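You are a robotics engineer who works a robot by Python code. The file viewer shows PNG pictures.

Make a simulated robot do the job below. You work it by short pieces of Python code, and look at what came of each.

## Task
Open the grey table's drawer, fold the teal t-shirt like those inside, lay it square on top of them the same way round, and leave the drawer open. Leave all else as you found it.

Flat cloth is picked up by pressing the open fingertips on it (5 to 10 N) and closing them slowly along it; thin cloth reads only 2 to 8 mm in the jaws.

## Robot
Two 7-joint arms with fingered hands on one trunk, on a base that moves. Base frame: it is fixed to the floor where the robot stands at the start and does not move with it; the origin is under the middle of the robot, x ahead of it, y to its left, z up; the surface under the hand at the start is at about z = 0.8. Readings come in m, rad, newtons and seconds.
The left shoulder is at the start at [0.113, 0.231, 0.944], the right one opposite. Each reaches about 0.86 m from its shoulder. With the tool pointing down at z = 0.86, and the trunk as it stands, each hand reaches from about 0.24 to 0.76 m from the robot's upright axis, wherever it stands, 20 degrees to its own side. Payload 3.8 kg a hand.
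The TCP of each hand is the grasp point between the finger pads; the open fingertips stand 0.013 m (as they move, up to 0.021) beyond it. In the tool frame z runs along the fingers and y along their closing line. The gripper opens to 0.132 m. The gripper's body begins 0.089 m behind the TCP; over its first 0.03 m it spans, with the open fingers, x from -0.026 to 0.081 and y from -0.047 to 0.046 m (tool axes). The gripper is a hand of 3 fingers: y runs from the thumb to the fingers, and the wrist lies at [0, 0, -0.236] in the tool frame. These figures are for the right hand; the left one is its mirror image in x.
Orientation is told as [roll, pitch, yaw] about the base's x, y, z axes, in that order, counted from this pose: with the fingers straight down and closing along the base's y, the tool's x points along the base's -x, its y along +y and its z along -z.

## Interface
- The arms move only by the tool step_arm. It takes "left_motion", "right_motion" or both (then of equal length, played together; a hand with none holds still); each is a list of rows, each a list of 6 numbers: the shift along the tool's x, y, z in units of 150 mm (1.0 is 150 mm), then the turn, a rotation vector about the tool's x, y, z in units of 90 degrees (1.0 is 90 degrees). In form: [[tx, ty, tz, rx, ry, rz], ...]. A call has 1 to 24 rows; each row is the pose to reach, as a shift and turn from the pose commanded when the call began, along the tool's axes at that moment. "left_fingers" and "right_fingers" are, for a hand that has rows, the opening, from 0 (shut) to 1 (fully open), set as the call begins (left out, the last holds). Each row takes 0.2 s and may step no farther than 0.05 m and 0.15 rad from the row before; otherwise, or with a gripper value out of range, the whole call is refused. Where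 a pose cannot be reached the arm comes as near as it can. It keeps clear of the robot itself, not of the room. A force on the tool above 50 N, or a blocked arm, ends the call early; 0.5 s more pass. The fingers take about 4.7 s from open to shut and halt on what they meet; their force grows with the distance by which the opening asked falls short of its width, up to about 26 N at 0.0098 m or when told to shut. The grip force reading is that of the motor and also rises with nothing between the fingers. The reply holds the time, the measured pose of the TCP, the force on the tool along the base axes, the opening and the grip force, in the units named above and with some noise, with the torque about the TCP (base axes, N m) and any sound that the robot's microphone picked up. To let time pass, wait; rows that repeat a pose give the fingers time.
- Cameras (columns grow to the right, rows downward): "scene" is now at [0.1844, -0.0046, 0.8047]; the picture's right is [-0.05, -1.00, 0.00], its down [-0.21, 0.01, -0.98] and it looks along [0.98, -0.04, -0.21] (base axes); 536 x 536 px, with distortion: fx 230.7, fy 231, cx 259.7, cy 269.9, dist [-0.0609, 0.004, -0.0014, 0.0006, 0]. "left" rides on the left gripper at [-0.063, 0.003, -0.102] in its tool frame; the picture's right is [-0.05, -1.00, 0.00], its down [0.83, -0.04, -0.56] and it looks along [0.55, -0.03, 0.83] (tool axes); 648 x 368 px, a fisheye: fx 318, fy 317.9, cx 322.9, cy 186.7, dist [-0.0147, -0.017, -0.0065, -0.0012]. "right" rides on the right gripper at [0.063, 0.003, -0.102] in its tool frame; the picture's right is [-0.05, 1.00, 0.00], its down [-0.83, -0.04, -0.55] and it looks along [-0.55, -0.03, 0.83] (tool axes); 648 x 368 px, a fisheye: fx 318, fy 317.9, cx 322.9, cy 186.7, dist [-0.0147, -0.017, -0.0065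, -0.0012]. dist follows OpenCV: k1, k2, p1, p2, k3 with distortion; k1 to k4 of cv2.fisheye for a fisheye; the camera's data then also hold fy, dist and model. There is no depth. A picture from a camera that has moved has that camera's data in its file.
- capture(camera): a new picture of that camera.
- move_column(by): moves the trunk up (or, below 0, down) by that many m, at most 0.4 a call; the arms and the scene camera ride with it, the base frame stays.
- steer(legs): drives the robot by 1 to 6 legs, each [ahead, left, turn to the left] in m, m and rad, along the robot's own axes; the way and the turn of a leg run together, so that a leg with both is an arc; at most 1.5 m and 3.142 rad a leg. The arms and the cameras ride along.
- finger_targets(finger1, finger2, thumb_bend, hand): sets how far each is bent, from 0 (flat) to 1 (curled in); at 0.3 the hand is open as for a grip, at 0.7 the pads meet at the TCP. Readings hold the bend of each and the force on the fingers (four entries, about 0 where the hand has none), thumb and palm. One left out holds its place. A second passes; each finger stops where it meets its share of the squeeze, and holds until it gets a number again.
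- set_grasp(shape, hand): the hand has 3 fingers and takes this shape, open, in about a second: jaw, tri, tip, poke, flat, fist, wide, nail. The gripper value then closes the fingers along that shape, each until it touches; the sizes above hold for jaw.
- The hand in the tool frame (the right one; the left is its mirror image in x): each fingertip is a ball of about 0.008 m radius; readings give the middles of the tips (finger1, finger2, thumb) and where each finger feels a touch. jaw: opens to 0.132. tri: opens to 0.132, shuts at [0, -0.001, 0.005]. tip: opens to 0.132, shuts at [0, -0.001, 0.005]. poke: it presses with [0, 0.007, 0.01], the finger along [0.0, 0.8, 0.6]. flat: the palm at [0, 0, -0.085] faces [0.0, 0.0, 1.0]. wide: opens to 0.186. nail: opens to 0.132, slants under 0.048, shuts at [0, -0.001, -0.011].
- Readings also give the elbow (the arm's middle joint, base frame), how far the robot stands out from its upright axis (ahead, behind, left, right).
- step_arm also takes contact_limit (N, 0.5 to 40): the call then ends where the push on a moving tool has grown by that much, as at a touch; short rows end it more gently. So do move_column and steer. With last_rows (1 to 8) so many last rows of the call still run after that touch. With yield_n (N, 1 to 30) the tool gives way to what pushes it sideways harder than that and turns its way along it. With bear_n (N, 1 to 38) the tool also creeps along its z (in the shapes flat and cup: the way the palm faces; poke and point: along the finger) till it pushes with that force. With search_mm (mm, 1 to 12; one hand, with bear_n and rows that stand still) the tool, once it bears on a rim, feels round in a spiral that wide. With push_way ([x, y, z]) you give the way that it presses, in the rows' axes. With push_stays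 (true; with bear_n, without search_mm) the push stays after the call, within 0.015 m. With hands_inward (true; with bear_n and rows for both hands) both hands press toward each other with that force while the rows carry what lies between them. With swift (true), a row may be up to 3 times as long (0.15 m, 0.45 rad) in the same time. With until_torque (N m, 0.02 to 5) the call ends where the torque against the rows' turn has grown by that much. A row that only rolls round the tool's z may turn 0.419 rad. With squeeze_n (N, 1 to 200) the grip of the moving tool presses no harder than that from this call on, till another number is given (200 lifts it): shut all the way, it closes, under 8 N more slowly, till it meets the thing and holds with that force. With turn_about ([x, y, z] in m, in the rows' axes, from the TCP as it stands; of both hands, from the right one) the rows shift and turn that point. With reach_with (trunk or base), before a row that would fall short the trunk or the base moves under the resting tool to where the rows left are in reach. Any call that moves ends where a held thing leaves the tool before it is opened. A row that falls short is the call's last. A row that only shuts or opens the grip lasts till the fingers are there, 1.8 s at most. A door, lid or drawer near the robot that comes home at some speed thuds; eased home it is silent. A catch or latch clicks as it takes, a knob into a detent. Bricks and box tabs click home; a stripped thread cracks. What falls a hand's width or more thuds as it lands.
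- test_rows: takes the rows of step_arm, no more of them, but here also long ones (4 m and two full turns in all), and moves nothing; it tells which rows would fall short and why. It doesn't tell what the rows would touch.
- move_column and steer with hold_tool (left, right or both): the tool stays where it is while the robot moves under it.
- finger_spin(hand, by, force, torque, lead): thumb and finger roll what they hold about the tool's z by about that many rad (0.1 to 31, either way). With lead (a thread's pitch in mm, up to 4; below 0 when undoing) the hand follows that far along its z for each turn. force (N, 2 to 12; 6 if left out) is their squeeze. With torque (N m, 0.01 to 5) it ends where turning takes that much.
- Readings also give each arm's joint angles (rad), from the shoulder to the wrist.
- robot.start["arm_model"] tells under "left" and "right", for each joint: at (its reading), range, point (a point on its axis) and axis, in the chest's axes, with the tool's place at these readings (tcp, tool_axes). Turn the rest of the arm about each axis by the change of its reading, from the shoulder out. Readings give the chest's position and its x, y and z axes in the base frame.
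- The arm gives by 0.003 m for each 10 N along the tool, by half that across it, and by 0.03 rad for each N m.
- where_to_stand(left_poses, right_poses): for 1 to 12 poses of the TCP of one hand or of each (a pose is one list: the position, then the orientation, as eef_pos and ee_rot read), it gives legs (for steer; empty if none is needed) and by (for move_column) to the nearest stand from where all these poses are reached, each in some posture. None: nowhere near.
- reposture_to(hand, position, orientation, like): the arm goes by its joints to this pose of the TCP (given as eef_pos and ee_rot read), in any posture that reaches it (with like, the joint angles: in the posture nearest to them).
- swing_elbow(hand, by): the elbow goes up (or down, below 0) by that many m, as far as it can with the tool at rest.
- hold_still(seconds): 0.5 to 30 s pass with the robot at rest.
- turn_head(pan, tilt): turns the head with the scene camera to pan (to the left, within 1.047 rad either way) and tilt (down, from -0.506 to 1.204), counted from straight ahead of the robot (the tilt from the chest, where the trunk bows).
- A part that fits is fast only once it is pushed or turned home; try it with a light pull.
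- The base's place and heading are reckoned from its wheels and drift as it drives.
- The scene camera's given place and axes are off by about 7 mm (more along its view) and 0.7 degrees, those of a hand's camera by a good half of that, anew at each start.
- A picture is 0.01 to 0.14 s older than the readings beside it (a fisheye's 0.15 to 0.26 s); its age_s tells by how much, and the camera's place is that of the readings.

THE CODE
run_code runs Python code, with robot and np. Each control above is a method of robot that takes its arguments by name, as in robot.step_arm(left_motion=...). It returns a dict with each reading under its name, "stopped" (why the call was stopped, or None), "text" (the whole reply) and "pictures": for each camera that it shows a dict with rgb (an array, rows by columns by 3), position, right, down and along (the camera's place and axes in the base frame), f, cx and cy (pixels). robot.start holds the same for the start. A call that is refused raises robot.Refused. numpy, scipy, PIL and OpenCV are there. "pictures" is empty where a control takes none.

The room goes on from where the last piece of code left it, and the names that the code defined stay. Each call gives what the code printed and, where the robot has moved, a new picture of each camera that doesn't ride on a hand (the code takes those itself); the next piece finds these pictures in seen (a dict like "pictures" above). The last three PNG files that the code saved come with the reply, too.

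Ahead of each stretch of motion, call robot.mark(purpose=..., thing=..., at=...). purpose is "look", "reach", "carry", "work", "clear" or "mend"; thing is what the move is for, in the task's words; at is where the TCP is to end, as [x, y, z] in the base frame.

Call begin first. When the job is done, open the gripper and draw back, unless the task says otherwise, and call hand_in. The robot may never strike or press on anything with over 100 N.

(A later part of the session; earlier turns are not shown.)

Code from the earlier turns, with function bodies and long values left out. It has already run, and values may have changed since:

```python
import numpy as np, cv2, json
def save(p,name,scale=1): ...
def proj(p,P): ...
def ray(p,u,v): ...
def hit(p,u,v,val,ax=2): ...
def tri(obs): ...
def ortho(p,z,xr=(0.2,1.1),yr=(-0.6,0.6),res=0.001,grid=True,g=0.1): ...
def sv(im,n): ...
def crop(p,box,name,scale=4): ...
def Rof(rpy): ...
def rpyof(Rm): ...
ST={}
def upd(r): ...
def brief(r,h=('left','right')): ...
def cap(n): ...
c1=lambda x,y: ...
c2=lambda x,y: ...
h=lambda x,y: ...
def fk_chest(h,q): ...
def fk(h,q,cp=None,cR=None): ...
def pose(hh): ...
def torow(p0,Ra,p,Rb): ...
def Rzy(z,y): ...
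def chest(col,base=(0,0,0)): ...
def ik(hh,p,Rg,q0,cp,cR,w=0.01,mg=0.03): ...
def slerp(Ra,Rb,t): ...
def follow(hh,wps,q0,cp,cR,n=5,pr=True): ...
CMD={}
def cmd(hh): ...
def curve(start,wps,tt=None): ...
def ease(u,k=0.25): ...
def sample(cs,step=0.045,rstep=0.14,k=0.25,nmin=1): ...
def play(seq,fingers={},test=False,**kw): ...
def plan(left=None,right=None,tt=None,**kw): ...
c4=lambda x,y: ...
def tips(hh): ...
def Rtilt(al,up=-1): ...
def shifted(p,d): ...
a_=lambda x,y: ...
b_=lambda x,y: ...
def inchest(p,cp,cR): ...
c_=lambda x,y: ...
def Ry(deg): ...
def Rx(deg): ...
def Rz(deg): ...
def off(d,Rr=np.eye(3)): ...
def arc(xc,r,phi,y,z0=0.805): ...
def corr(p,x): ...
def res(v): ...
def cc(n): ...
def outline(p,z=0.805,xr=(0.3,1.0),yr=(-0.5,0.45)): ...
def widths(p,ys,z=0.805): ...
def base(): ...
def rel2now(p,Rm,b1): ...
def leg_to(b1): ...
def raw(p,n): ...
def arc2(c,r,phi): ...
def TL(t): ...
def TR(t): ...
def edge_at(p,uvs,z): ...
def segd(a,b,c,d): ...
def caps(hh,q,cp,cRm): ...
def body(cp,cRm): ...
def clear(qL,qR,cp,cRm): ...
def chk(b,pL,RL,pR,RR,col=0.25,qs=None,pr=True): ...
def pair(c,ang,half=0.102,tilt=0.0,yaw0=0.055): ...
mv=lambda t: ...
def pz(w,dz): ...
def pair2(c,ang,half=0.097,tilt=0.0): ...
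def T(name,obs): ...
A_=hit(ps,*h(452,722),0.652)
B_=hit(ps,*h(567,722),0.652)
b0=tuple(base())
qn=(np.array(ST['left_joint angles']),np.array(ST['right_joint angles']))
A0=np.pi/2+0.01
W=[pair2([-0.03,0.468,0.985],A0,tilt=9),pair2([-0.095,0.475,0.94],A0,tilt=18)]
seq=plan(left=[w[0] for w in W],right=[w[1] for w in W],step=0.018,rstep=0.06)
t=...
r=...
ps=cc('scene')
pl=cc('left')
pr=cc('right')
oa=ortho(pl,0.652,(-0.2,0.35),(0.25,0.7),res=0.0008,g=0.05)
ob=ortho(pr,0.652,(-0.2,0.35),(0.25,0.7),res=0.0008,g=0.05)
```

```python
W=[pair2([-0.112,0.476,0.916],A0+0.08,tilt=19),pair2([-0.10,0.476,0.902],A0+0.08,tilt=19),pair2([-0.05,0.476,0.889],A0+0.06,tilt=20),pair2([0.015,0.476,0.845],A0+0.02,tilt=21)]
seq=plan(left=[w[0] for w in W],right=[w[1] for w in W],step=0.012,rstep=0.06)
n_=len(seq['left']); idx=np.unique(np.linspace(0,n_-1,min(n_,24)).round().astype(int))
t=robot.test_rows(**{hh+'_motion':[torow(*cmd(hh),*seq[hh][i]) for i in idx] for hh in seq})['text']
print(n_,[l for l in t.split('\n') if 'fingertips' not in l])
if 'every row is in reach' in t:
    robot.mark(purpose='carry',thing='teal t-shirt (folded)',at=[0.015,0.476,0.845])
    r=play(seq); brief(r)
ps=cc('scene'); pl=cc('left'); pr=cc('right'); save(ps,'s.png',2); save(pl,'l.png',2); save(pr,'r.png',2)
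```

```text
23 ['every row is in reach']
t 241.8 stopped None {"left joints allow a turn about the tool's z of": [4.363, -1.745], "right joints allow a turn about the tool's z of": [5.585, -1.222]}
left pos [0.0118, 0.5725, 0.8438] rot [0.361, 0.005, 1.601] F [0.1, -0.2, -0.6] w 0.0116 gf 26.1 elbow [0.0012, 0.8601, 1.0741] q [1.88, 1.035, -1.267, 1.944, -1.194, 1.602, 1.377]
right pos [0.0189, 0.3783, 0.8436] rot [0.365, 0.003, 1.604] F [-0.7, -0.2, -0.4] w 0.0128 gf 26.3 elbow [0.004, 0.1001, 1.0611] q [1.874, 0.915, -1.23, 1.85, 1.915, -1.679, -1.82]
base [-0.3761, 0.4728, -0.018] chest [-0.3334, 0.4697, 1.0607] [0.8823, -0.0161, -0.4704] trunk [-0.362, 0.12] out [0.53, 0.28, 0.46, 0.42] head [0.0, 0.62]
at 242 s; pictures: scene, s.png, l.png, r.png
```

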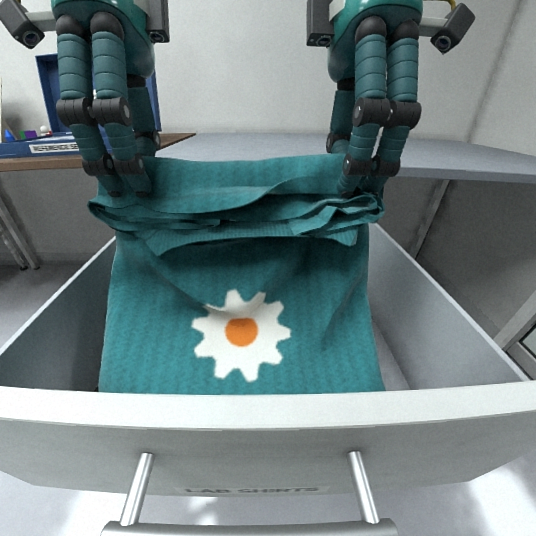

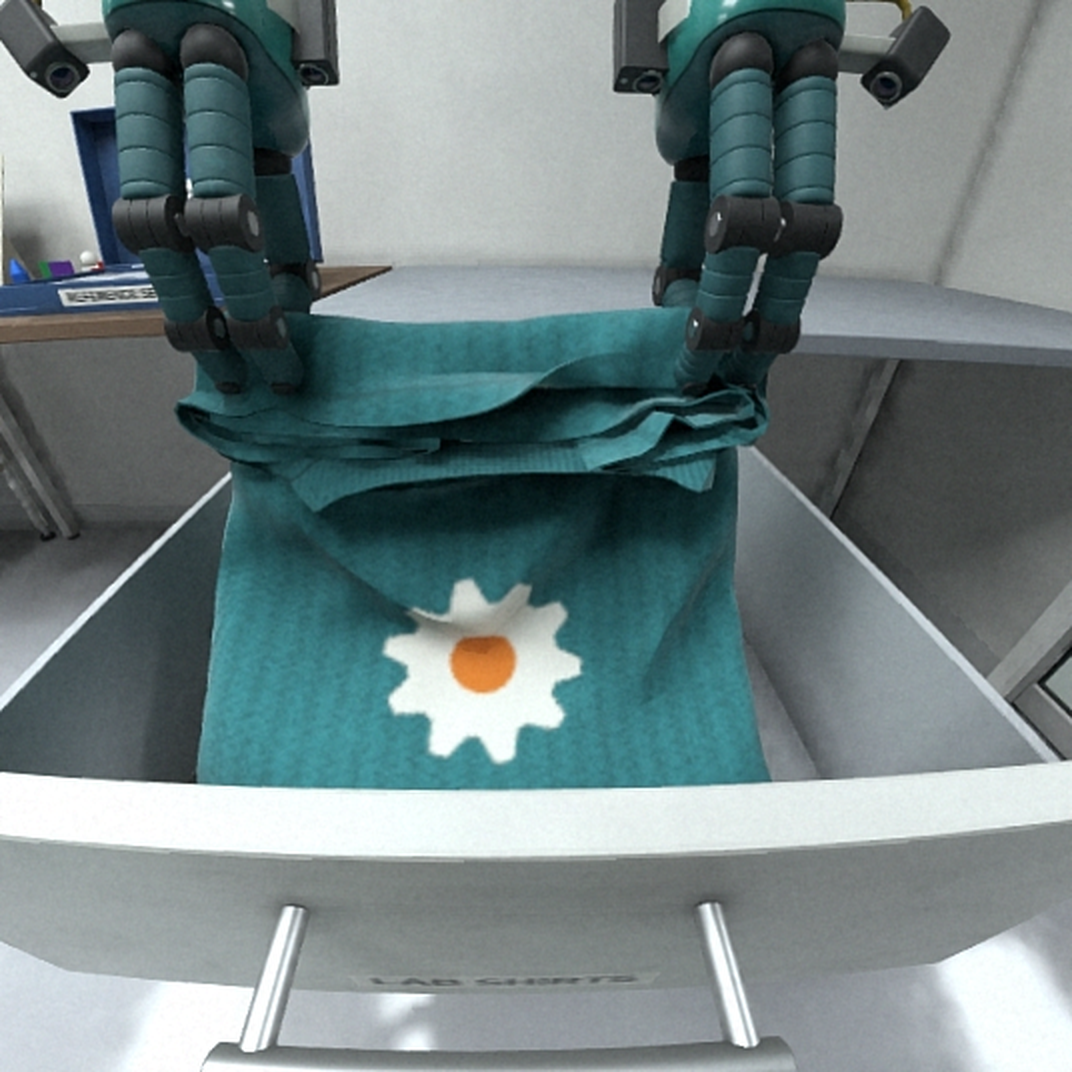

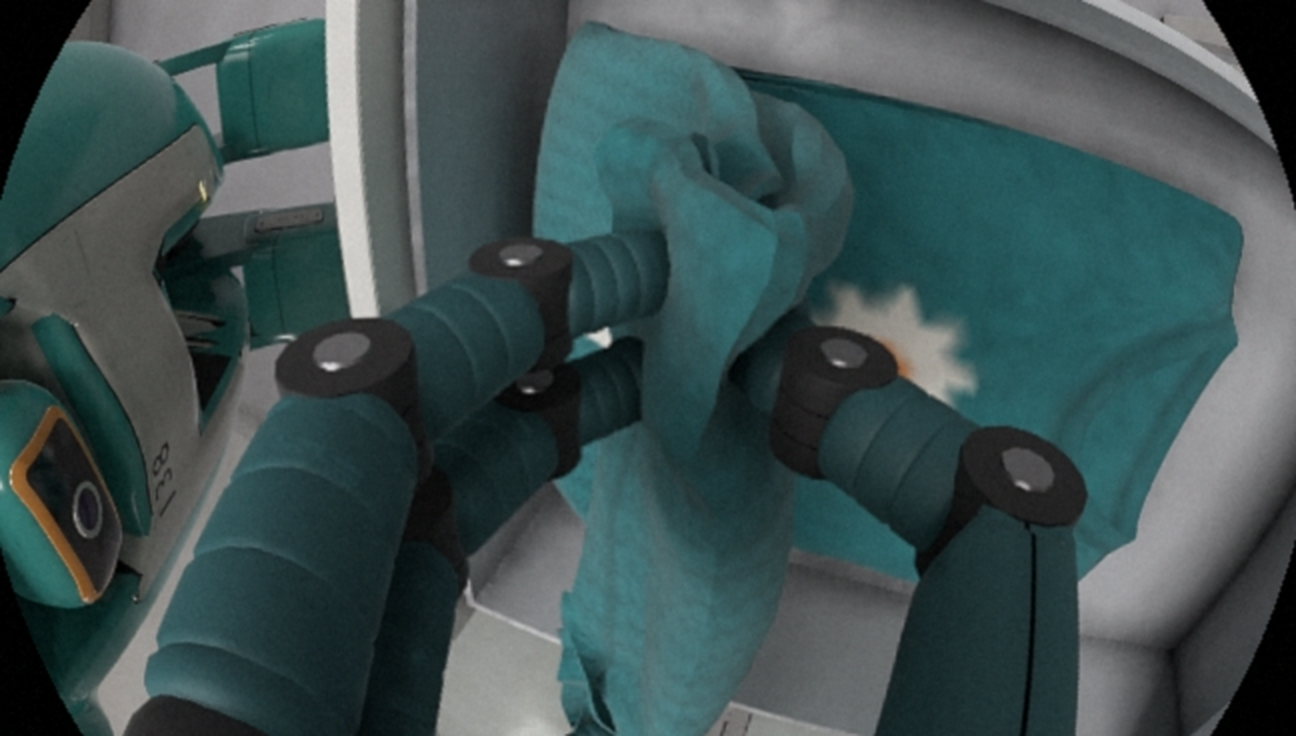

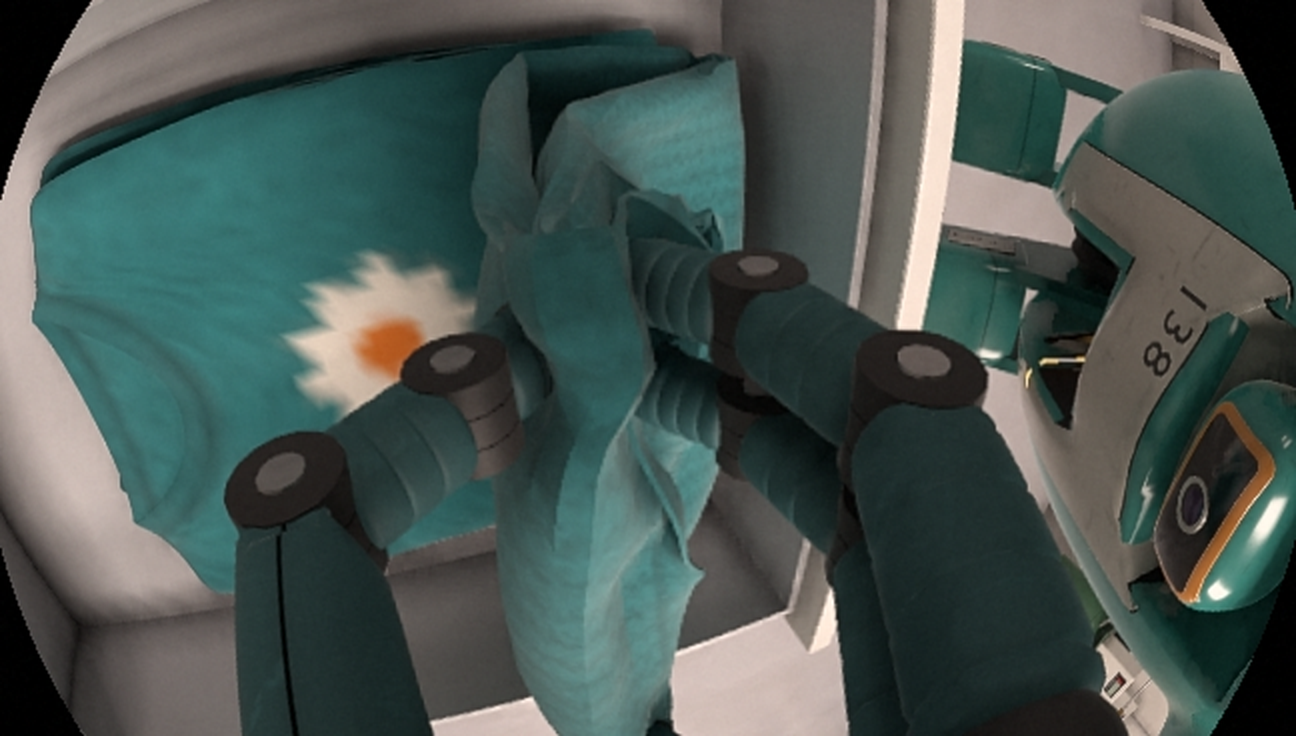

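```python
for z_ in (0.645,0.66):
    print(z_,'L',hit(pl,*h(587,22),z_).round(3),hit(pl,*h(535,220),z_).round(3),hit(pl,*h(558,482),z_).round(3),'R',hit(pr,*h(735,58),z_).round(3),hit(pr,*h(744,200),z_).round(3),'stack R',hit(pr,*h(655,30),z_).round(3))
oa=ortho(pl,0.655,(-0.2,0.35),(0.25,0.7),res=0.0008,g=0.05); ob=ortho(pr,0.655,(-0.2,0.35),(0.25,0.7),res=0.0008,g=0.05)
sv(np.hstack([oa,ob]),'o.png')
```

```text
0.645 L [-0.094  0.615  0.645] [-0.12   0.503  0.645] [-0.105  0.308  0.645] R [-0.102  0.341  0.645] [-0.11   0.42   0.645] stack R [-0.059  0.326  0.645]
0.66 L [-0.087  0.616  0.66 ] [-0.111  0.51   0.66 ] [-0.097  0.325  0.66 ] R [-0.094  0.34   0.66 ] [-0.101  0.415  0.66 ] stack R [-0.053  0.326  0.66 ]
at 242 s; pictures: o.png
```

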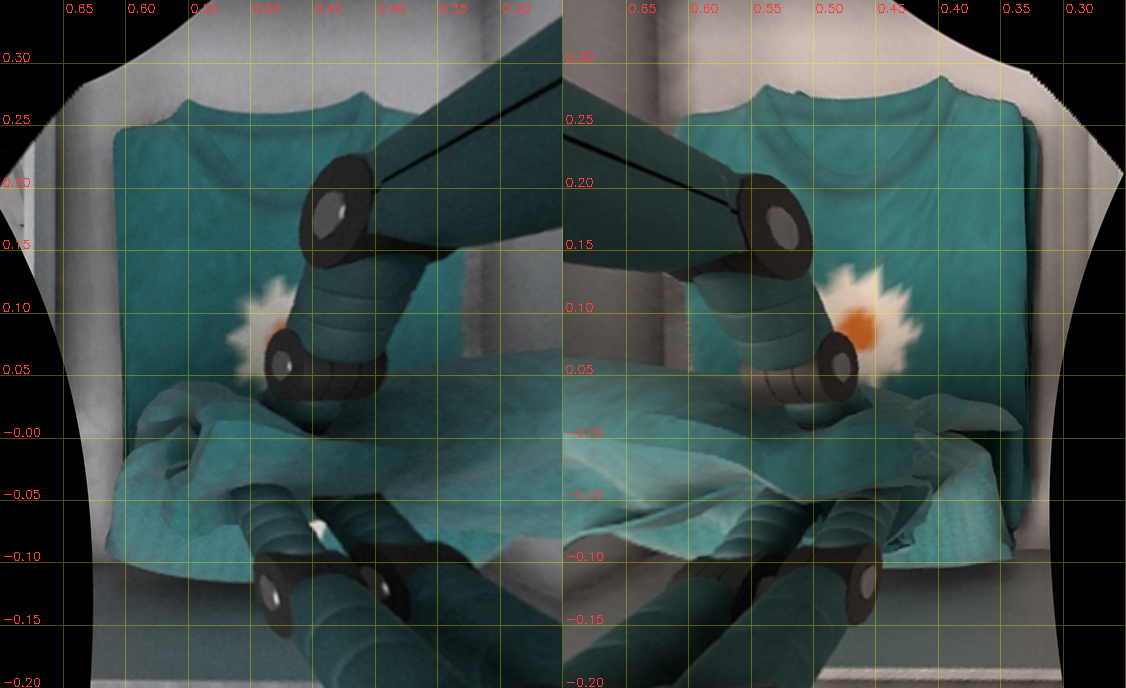

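```python
W=[pair2([0.05,0.468,0.843],A0+0.015,tilt=21),pair2([0.10,0.469,0.785],A0+0.01,tilt=22)]
seq=plan(left=[w[0] for w in W],right=[w[1] for w in W],step=0.012,rstep=0.06)
robot.mark(purpose='carry',thing='teal t-shirt (folded)',at=[0.10,0.469,0.785])
r=play(seq); brief(r)
ps=cc('scene'); pl=cc('left'); pr=cc('right'); save(pl,'l.png',2); save(pr,'r.png',2)
oa=ortho(pl,0.662,(-0.2,0.35),(0.25,0.7),res=0.0008,g=0.05); ob=ortho(pr,0.662,(-0.2,0.35),(0.25,0.7),res=0.0008,g=0.05)
sv(np.hstack([oa,ob]),'o.png')
```

```text
t 245.6 stopped None {"left joints allow a turn about the tool's z of": [4.014, -1.92], "right joints allow a turn about the tool's z of": [5.585, -0.873]}
left pos [0.0983, 0.5646, 0.7845] rot [0.384, 0.005, 1.594] F [0.0, 0.2, -0.4] w 0.0116 gf 26.4 elbow [0.0211, 0.814, 1.039] q [1.826, 0.855, -1.321, 1.51, -1.29, 1.632, 1.091]
right pos [0.1034, 0.3715, 0.7843] rot [0.375, 0.007, 1.595] F [-0.8, -0.6, -0.3] w 0.0128 gf 25.8 elbow [0.0149, 0.1337, 1.031] q [1.824, 0.78, -1.288, 1.442, 1.801, -1.693, -2.115]
base [-0.3761, 0.4728, -0.018] chest [-0.3334, 0.4697, 1.061] [0.8825, -0.0161, -0.47] trunk [-0.362, 0.12] out [0.63, 0.28, 0.42, 0.39] head [0.0, 0.62]
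at 246 s; pictures: scene, l.png, r.png, o.png
```

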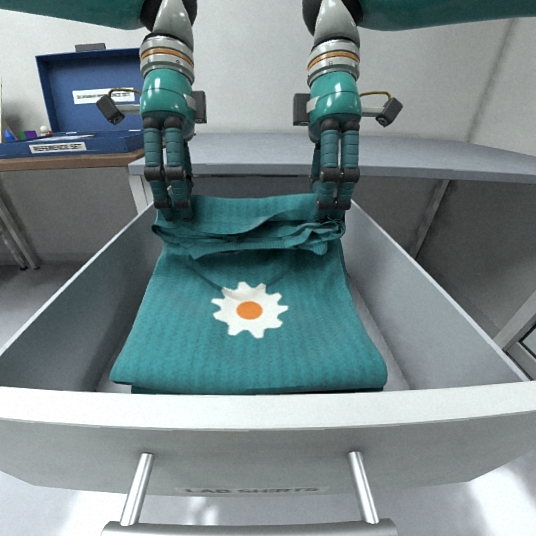

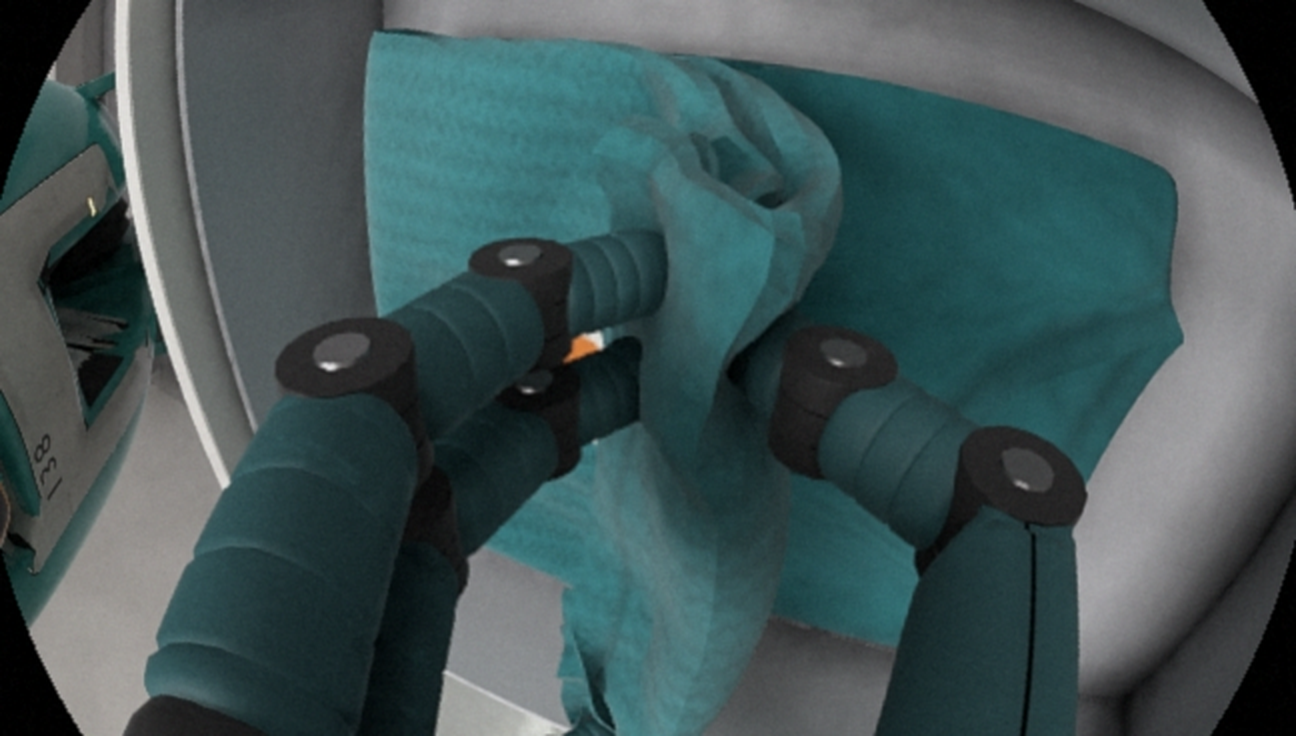

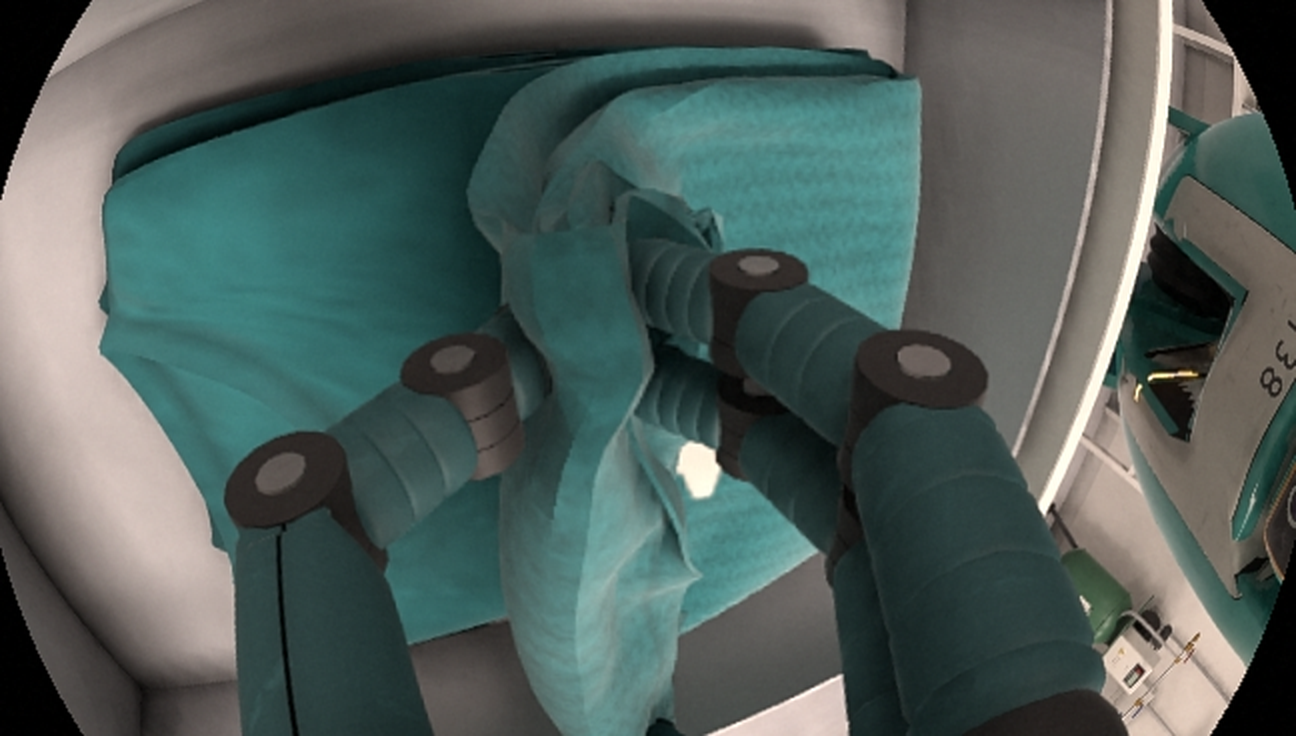

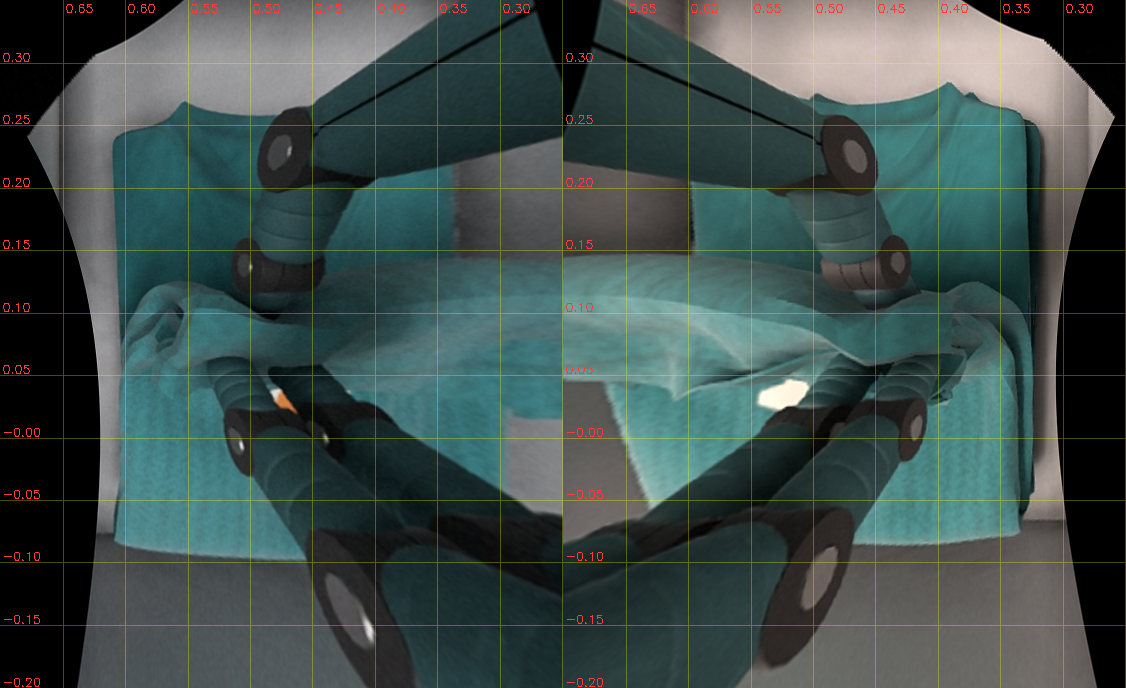

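```python
print(tri([(ps,111,379),(pl,)+tuple(h(373,33))]))
print(tri([(ps,386,381),(pr,)+tuple(h(918,80))]))
for z_ in (0.66,0.67,0.68): print(z_,hit(ps,250,389,z_).round(3),hit(pl,*h(373,33),z_).round(3),hit(pl,*h(376,290),z_).round(3),hit(pr,*h(918,80),z_).round(3),hit(pr,*h(903,300),z_).round(3))
print(hit(pr,*h(865,50),0.64).round(3))
crop(ps,(90,170,420,420),'c.png',4)
```

```text
(array([-0.06448038,  0.60885728,  0.67941689]), [array([-0.6,  0.1]), array([0.4, 0.5])])
(array([-0.06599176,  0.33340969,  0.67261462]), [array([-1.3, -0.2]), array([ 0.7, -1. ])])
0.66 [-0.064  0.471  0.66 ] [-0.085  0.608  0.66 ] [-0.098  0.471  0.66 ] [-0.078  0.336  0.66 ] [-0.086  0.452  0.66 ]
0.67 [-0.069  0.47   0.67 ] [-0.074  0.609  0.67 ] [-0.087  0.478  0.67 ] [-0.068  0.335  0.67 ] [-0.075  0.446  0.67 ]
0.68 [-0.074  0.47   0.68 ] [-0.064  0.609  0.68 ] [-0.076  0.485  0.68 ] [-0.058  0.334  0.68 ] [-0.065  0.439  0.68 ]
[-0.061  0.325  0.64 ]
at 246 s; pictures: c.png
```

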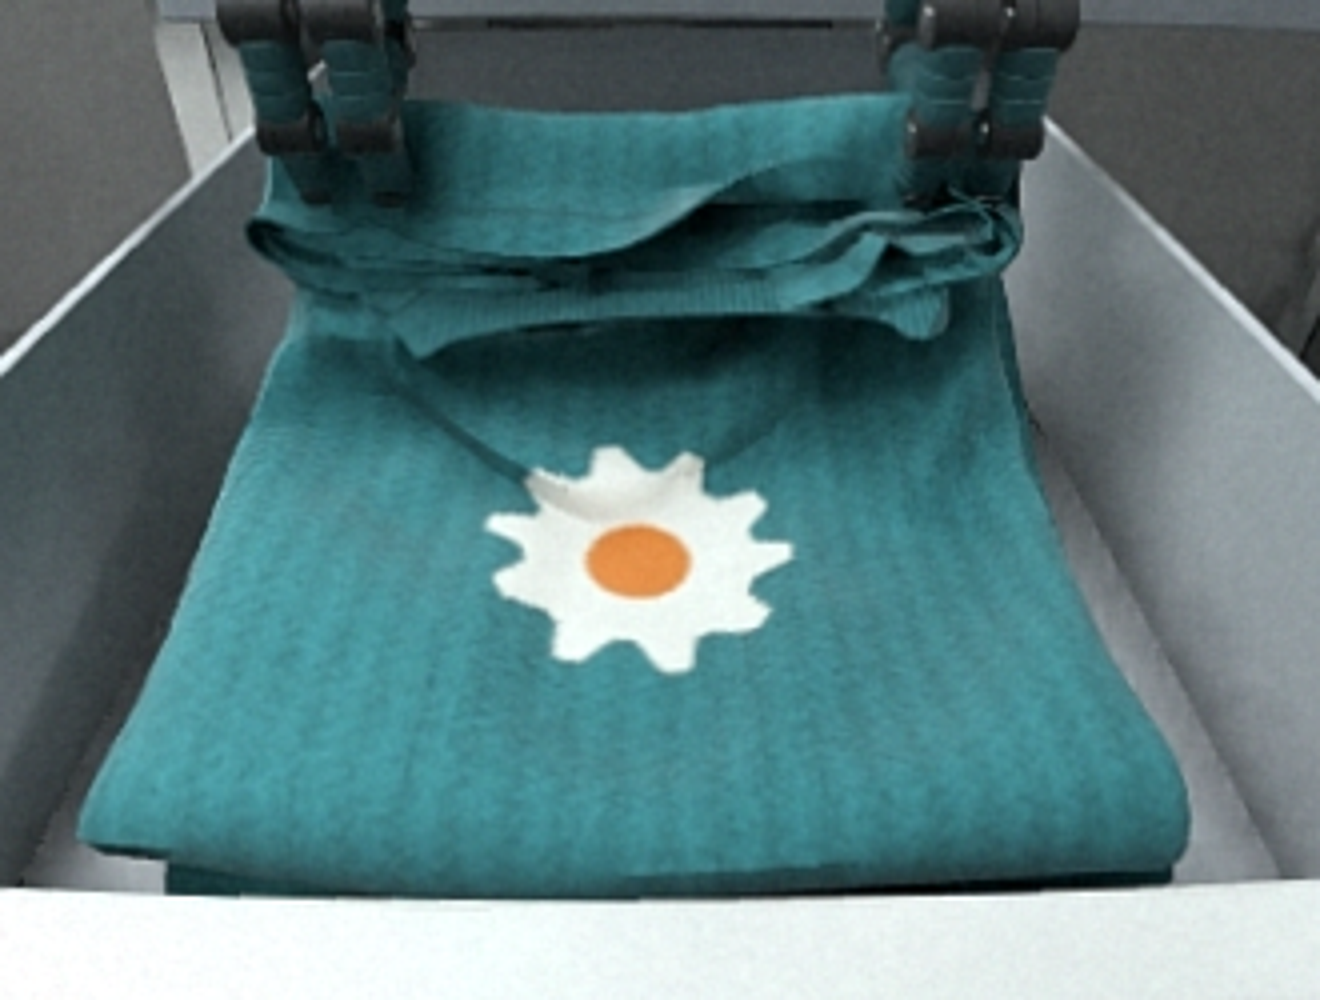

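```python
W=[pair2([0.142,0.471,0.735],A0,tilt=23),pair2([0.162,0.472,0.702],A0,tilt=24)]
seq=plan(left=[w[0] for w in W],right=[w[1] for w in W],step=0.012,rstep=0.06)
n_=len(seq['left'])
t=robot.test_rows(**{hh+'_motion':[torow(*cmd(hh),*x_) for x_ in seq[hh]] for hh in seq})['text']
print(n_,[l for l in t.split('\n') if 'fingertips' not in l])
if 'every row is in reach' in t:
    robot.mark(purpose='carry',thing='teal t-shirt (folded)',at=[0.162,0.472,0.702])
    r=play(seq,contact_limit=12); brief(r)
ps=cc('scene'); pl=cc('left'); pr=cc('right'); save(pl,'l.png',2); save(pr,'r.png',2); crop(ps,(90,120,420,420),'c.png',4)
```

```text
12 ['every row is in reach']
t 251.1 stopped None {"left joints allow a turn about the tool's z of": [3.665, -2.269], "right joints allow a turn about the tool's z of": [5.585, -0.524]}
left pos [0.1607, 0.5674, 0.7018] rot [0.42, 0.006, 1.581] F [-0.7, 0.0, 0.8] w 0.0116 gf 26.4 elbow [0.0298, 0.7491, 0.992] q [1.765, 0.618, -1.375, 0.979, -1.358, 1.627, 0.752]
right pos [0.1638, 0.3747, 0.7018] rot [0.412, 0.005, 1.579] F [-0.9, -0.7, 0.8] w 0.0128 gf 25.9 elbow [0.0232, 0.2069, 0.9881] q [1.778, 0.525, -1.351, 0.878, 1.733, -1.662, -2.443]
base [-0.3761, 0.4728, -0.018] chest [-0.3335, 0.4697, 1.0608] [0.8825, -0.0161, -0.4701] trunk [-0.362, 0.12] out [0.7, 0.28, 0.36, 0.32] head [0.0, 0.62]
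at 251 s; pictures: scene, l.png, r.png, c.png
```

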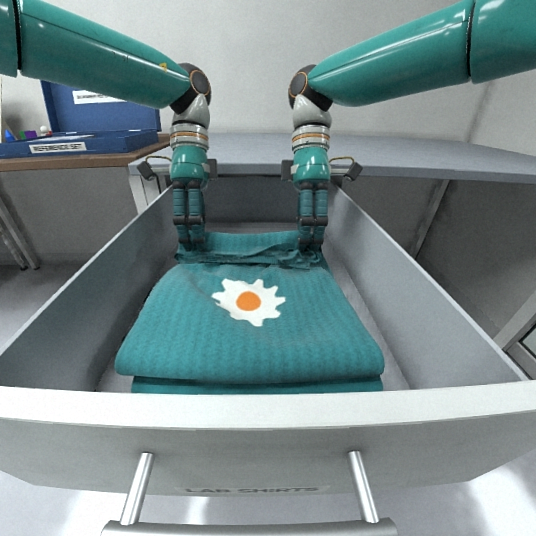

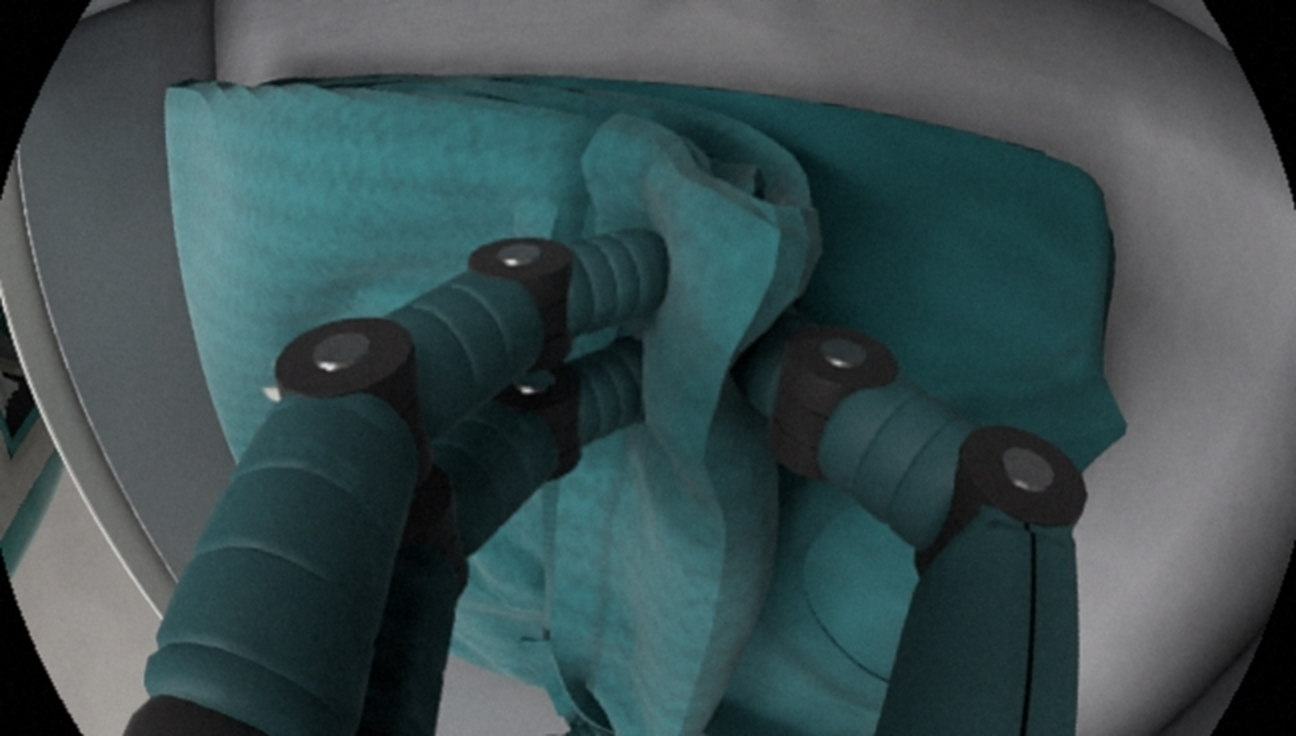

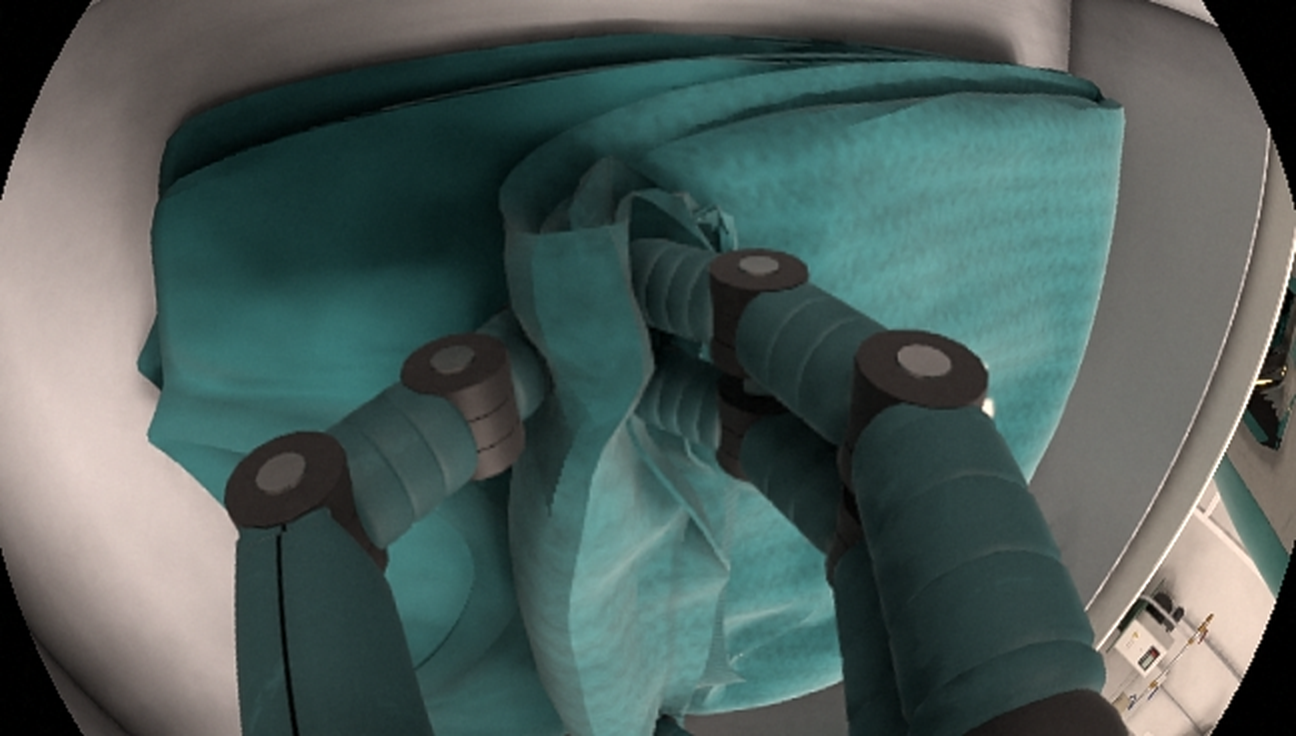

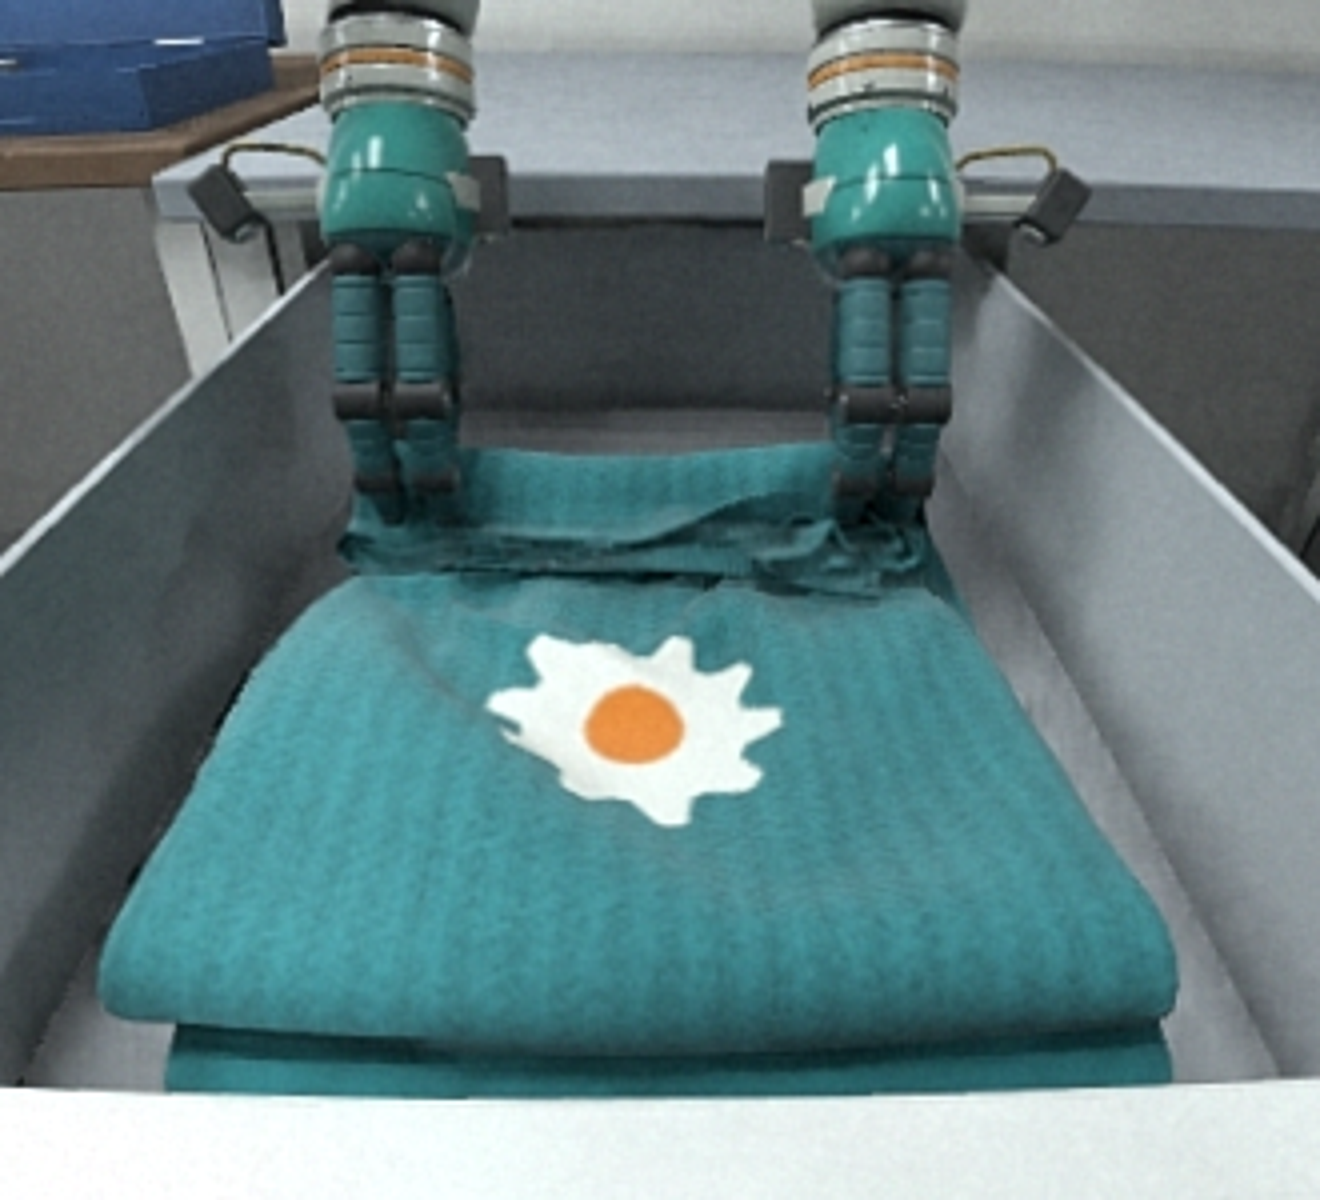

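```python
def cpx(x,y,x0=90,y0=120,s_=4): return (x/s_+x0-0.375,y/s_+y0-0.375)
print('FL',tri([(ps,)+cpx(102,975),(pl,)+tuple(h(167,90))]))
print('FR',tri([(ps,)+cpx(1175,975),(pr,)+tuple(h(1123,107))]))
print('collar tip L',tri([(pl,)+tuple(h(518,205)),(pr,)+tuple(h(742,680))]))
print('petal',tri([(ps,)+cpx(487,703),(pl,)+tuple(h(265,390))]))
print('petalR',tri([(ps,)+cpx(782,715),(pr,)+tuple(h(990,405))]))
print('hem peak',tri([(ps,)+cpx(750,495),(pr,)+tuple(h(727,565))]))
for z_ in (0.675,0.685): print(z_,hit(ps,*cpx(634,725),z_).round(3),hit(ps,*cpx(600,578),z_).round(3),hit(ps,*cpx(880,596),z_).round(3),hit(ps,*cpx(340,560),z_).round(3))
oa=ortho(pl,0.68,(-0.15,0.35),(0.25,0.7),res=0.0008,g=0.05); ob=ortho(pr,0.68,(-0.15,0.35),(0.25,0.7),res=0.0008,g=0.05)
sv(np.hstack([oa,ob]),'o.png'); print(tips('left'),tips('right'))
```

```text
FL (array([-0.04885939,  0.61001049,  0.68222211]), [array([0.1, 0. ]), array([-0.1, -0.1])])
FR (array([-0.05096931,  0.33034279,  0.67993934]), [array([0.2, 0. ]), array([-0.1,  0.2])])
collar tip L (array([0.11697917, 0.57708844, 0.67414583]), [array([-3.1,  0.1]), array([-1.5, -0.2])])
petal (array([0.03259132, 0.51615727, 0.70564089]), [array([ 2.1, -1.1]), array([-1.2, -4.2])])
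petalR (array([0.0378807 , 0.42925731, 0.69558169]), [array([-2.6, -1.5]), array([ 1.4, -5.4])])
hem peak (array([0.15250592, 0.42882467, 0.71223498]), [array([-0.7, -0.8]), array([ 0.4, -3.6])])
0.675 [0.053 0.474 0.675] [0.145 0.491 0.675] [0.13  0.373 0.675] [0.16  0.607 0.675]
0.685 [0.042 0.474 0.685] [0.13  0.49  0.685] [0.116 0.377 0.685] [0.145 0.6   0.685]
[[0.15892356 0.57955714 0.69753642]
 [0.15919469 0.55585508 0.69700845]
 [0.18099463 0.56784285 0.69109104]] [[0.16200797 0.36296844 0.6985367 ]
 [0.16130216 0.38686482 0.69874909]
 [0.183295   0.37490206 0.69022398]]
at 251 s; pictures: o.png
```

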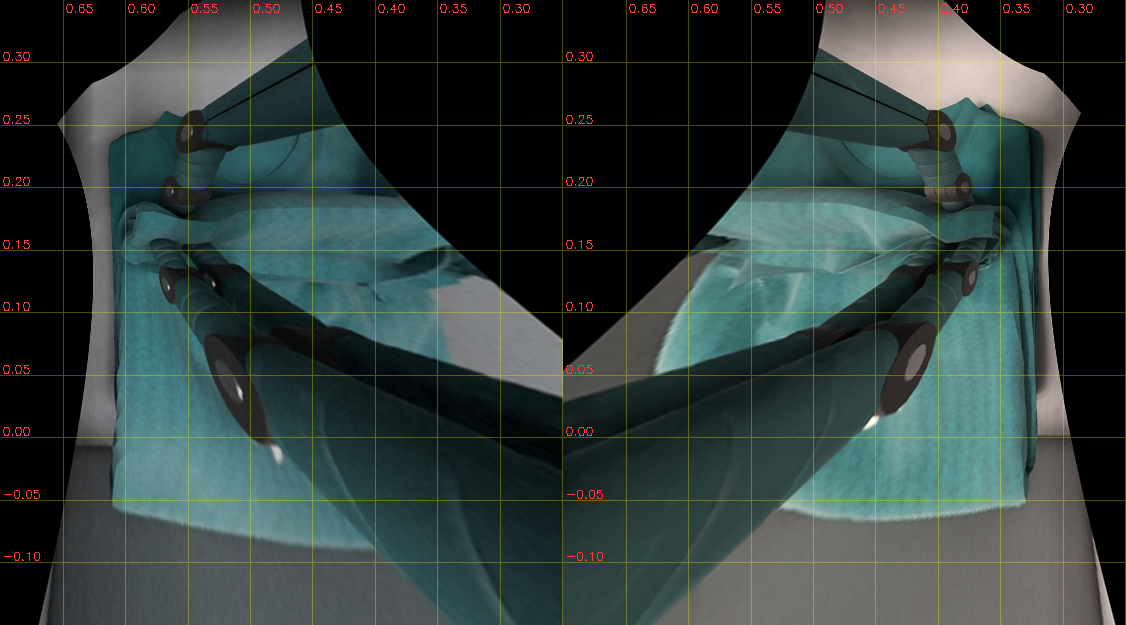

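```python
W=[pair2([0.163,0.472,0.711],A0,tilt=17),pair2([0.155,0.472,0.714],A0,tilt=0)]
seq=plan(left=[w[0] for w in W],right=[w[1] for w in W],step=0.012,rstep=0.04)
print(len(seq['left']))
robot.mark(purpose='clear',thing='teal t-shirt (let go of the collar end)',at=[0.155,0.472,0.714])
r=play(seq,fingers={'left':0.76,'right':0.76}); brief(r)
ps=cc('scene'); pl=cc('left'); pr=cc('right'); save(pl,'l.png',2); save(pr,'r.png',2); crop(ps,(90,120,420,420),'c.png',4); print(tips('left'),tips('right'))
```

```text
14
t 254.3 stopped None {"left joints allow a turn about the tool's z of": [4.189, -1.745], "right joints allow a turn about the tool's z of": [5.061, -0.873]}
left pos [0.1538, 0.5673, 0.7134] rot [-0.004, 0.0, 1.578] F [0.2, -0.1, -0.3] w 0.0992 gf 0.1 elbow [0.0161, 0.822, 1.0249] q [1.784, 0.869, -1.44, 1.62, -1.684, 1.325, 1.189]
right pos [0.1579, 0.375, 0.7136] rot [-0.003, 0.003, 1.583] F [-0.5, -0.1, 0.1] w 0.0992 gf 0.0 elbow [0.0099, 0.124, 1.0148] q [1.775, 0.799, -1.4, 1.553, 1.436, -1.363, -2.011]
base [-0.3761, 0.4728, -0.018] chest [-0.3335, 0.4696, 1.0612] [0.8827, -0.0161, -0.4697] trunk [-0.362, 0.12] out [0.61, 0.28, 0.43, 0.41] head [0.0, 0.62]
[[0.09573801 0.57848203 0.70826804]
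 [0.09490845 0.55487545 0.70816404]
 [0.21311231 0.56762727 0.71023723]] [[0.09966898 0.36217146 0.70796115]
 [0.09937703 0.38587225 0.70879004]
 [0.21731264 0.37521449 0.71007973]]
at 254 s; pictures: scene, l.png, r.png, c.png
```

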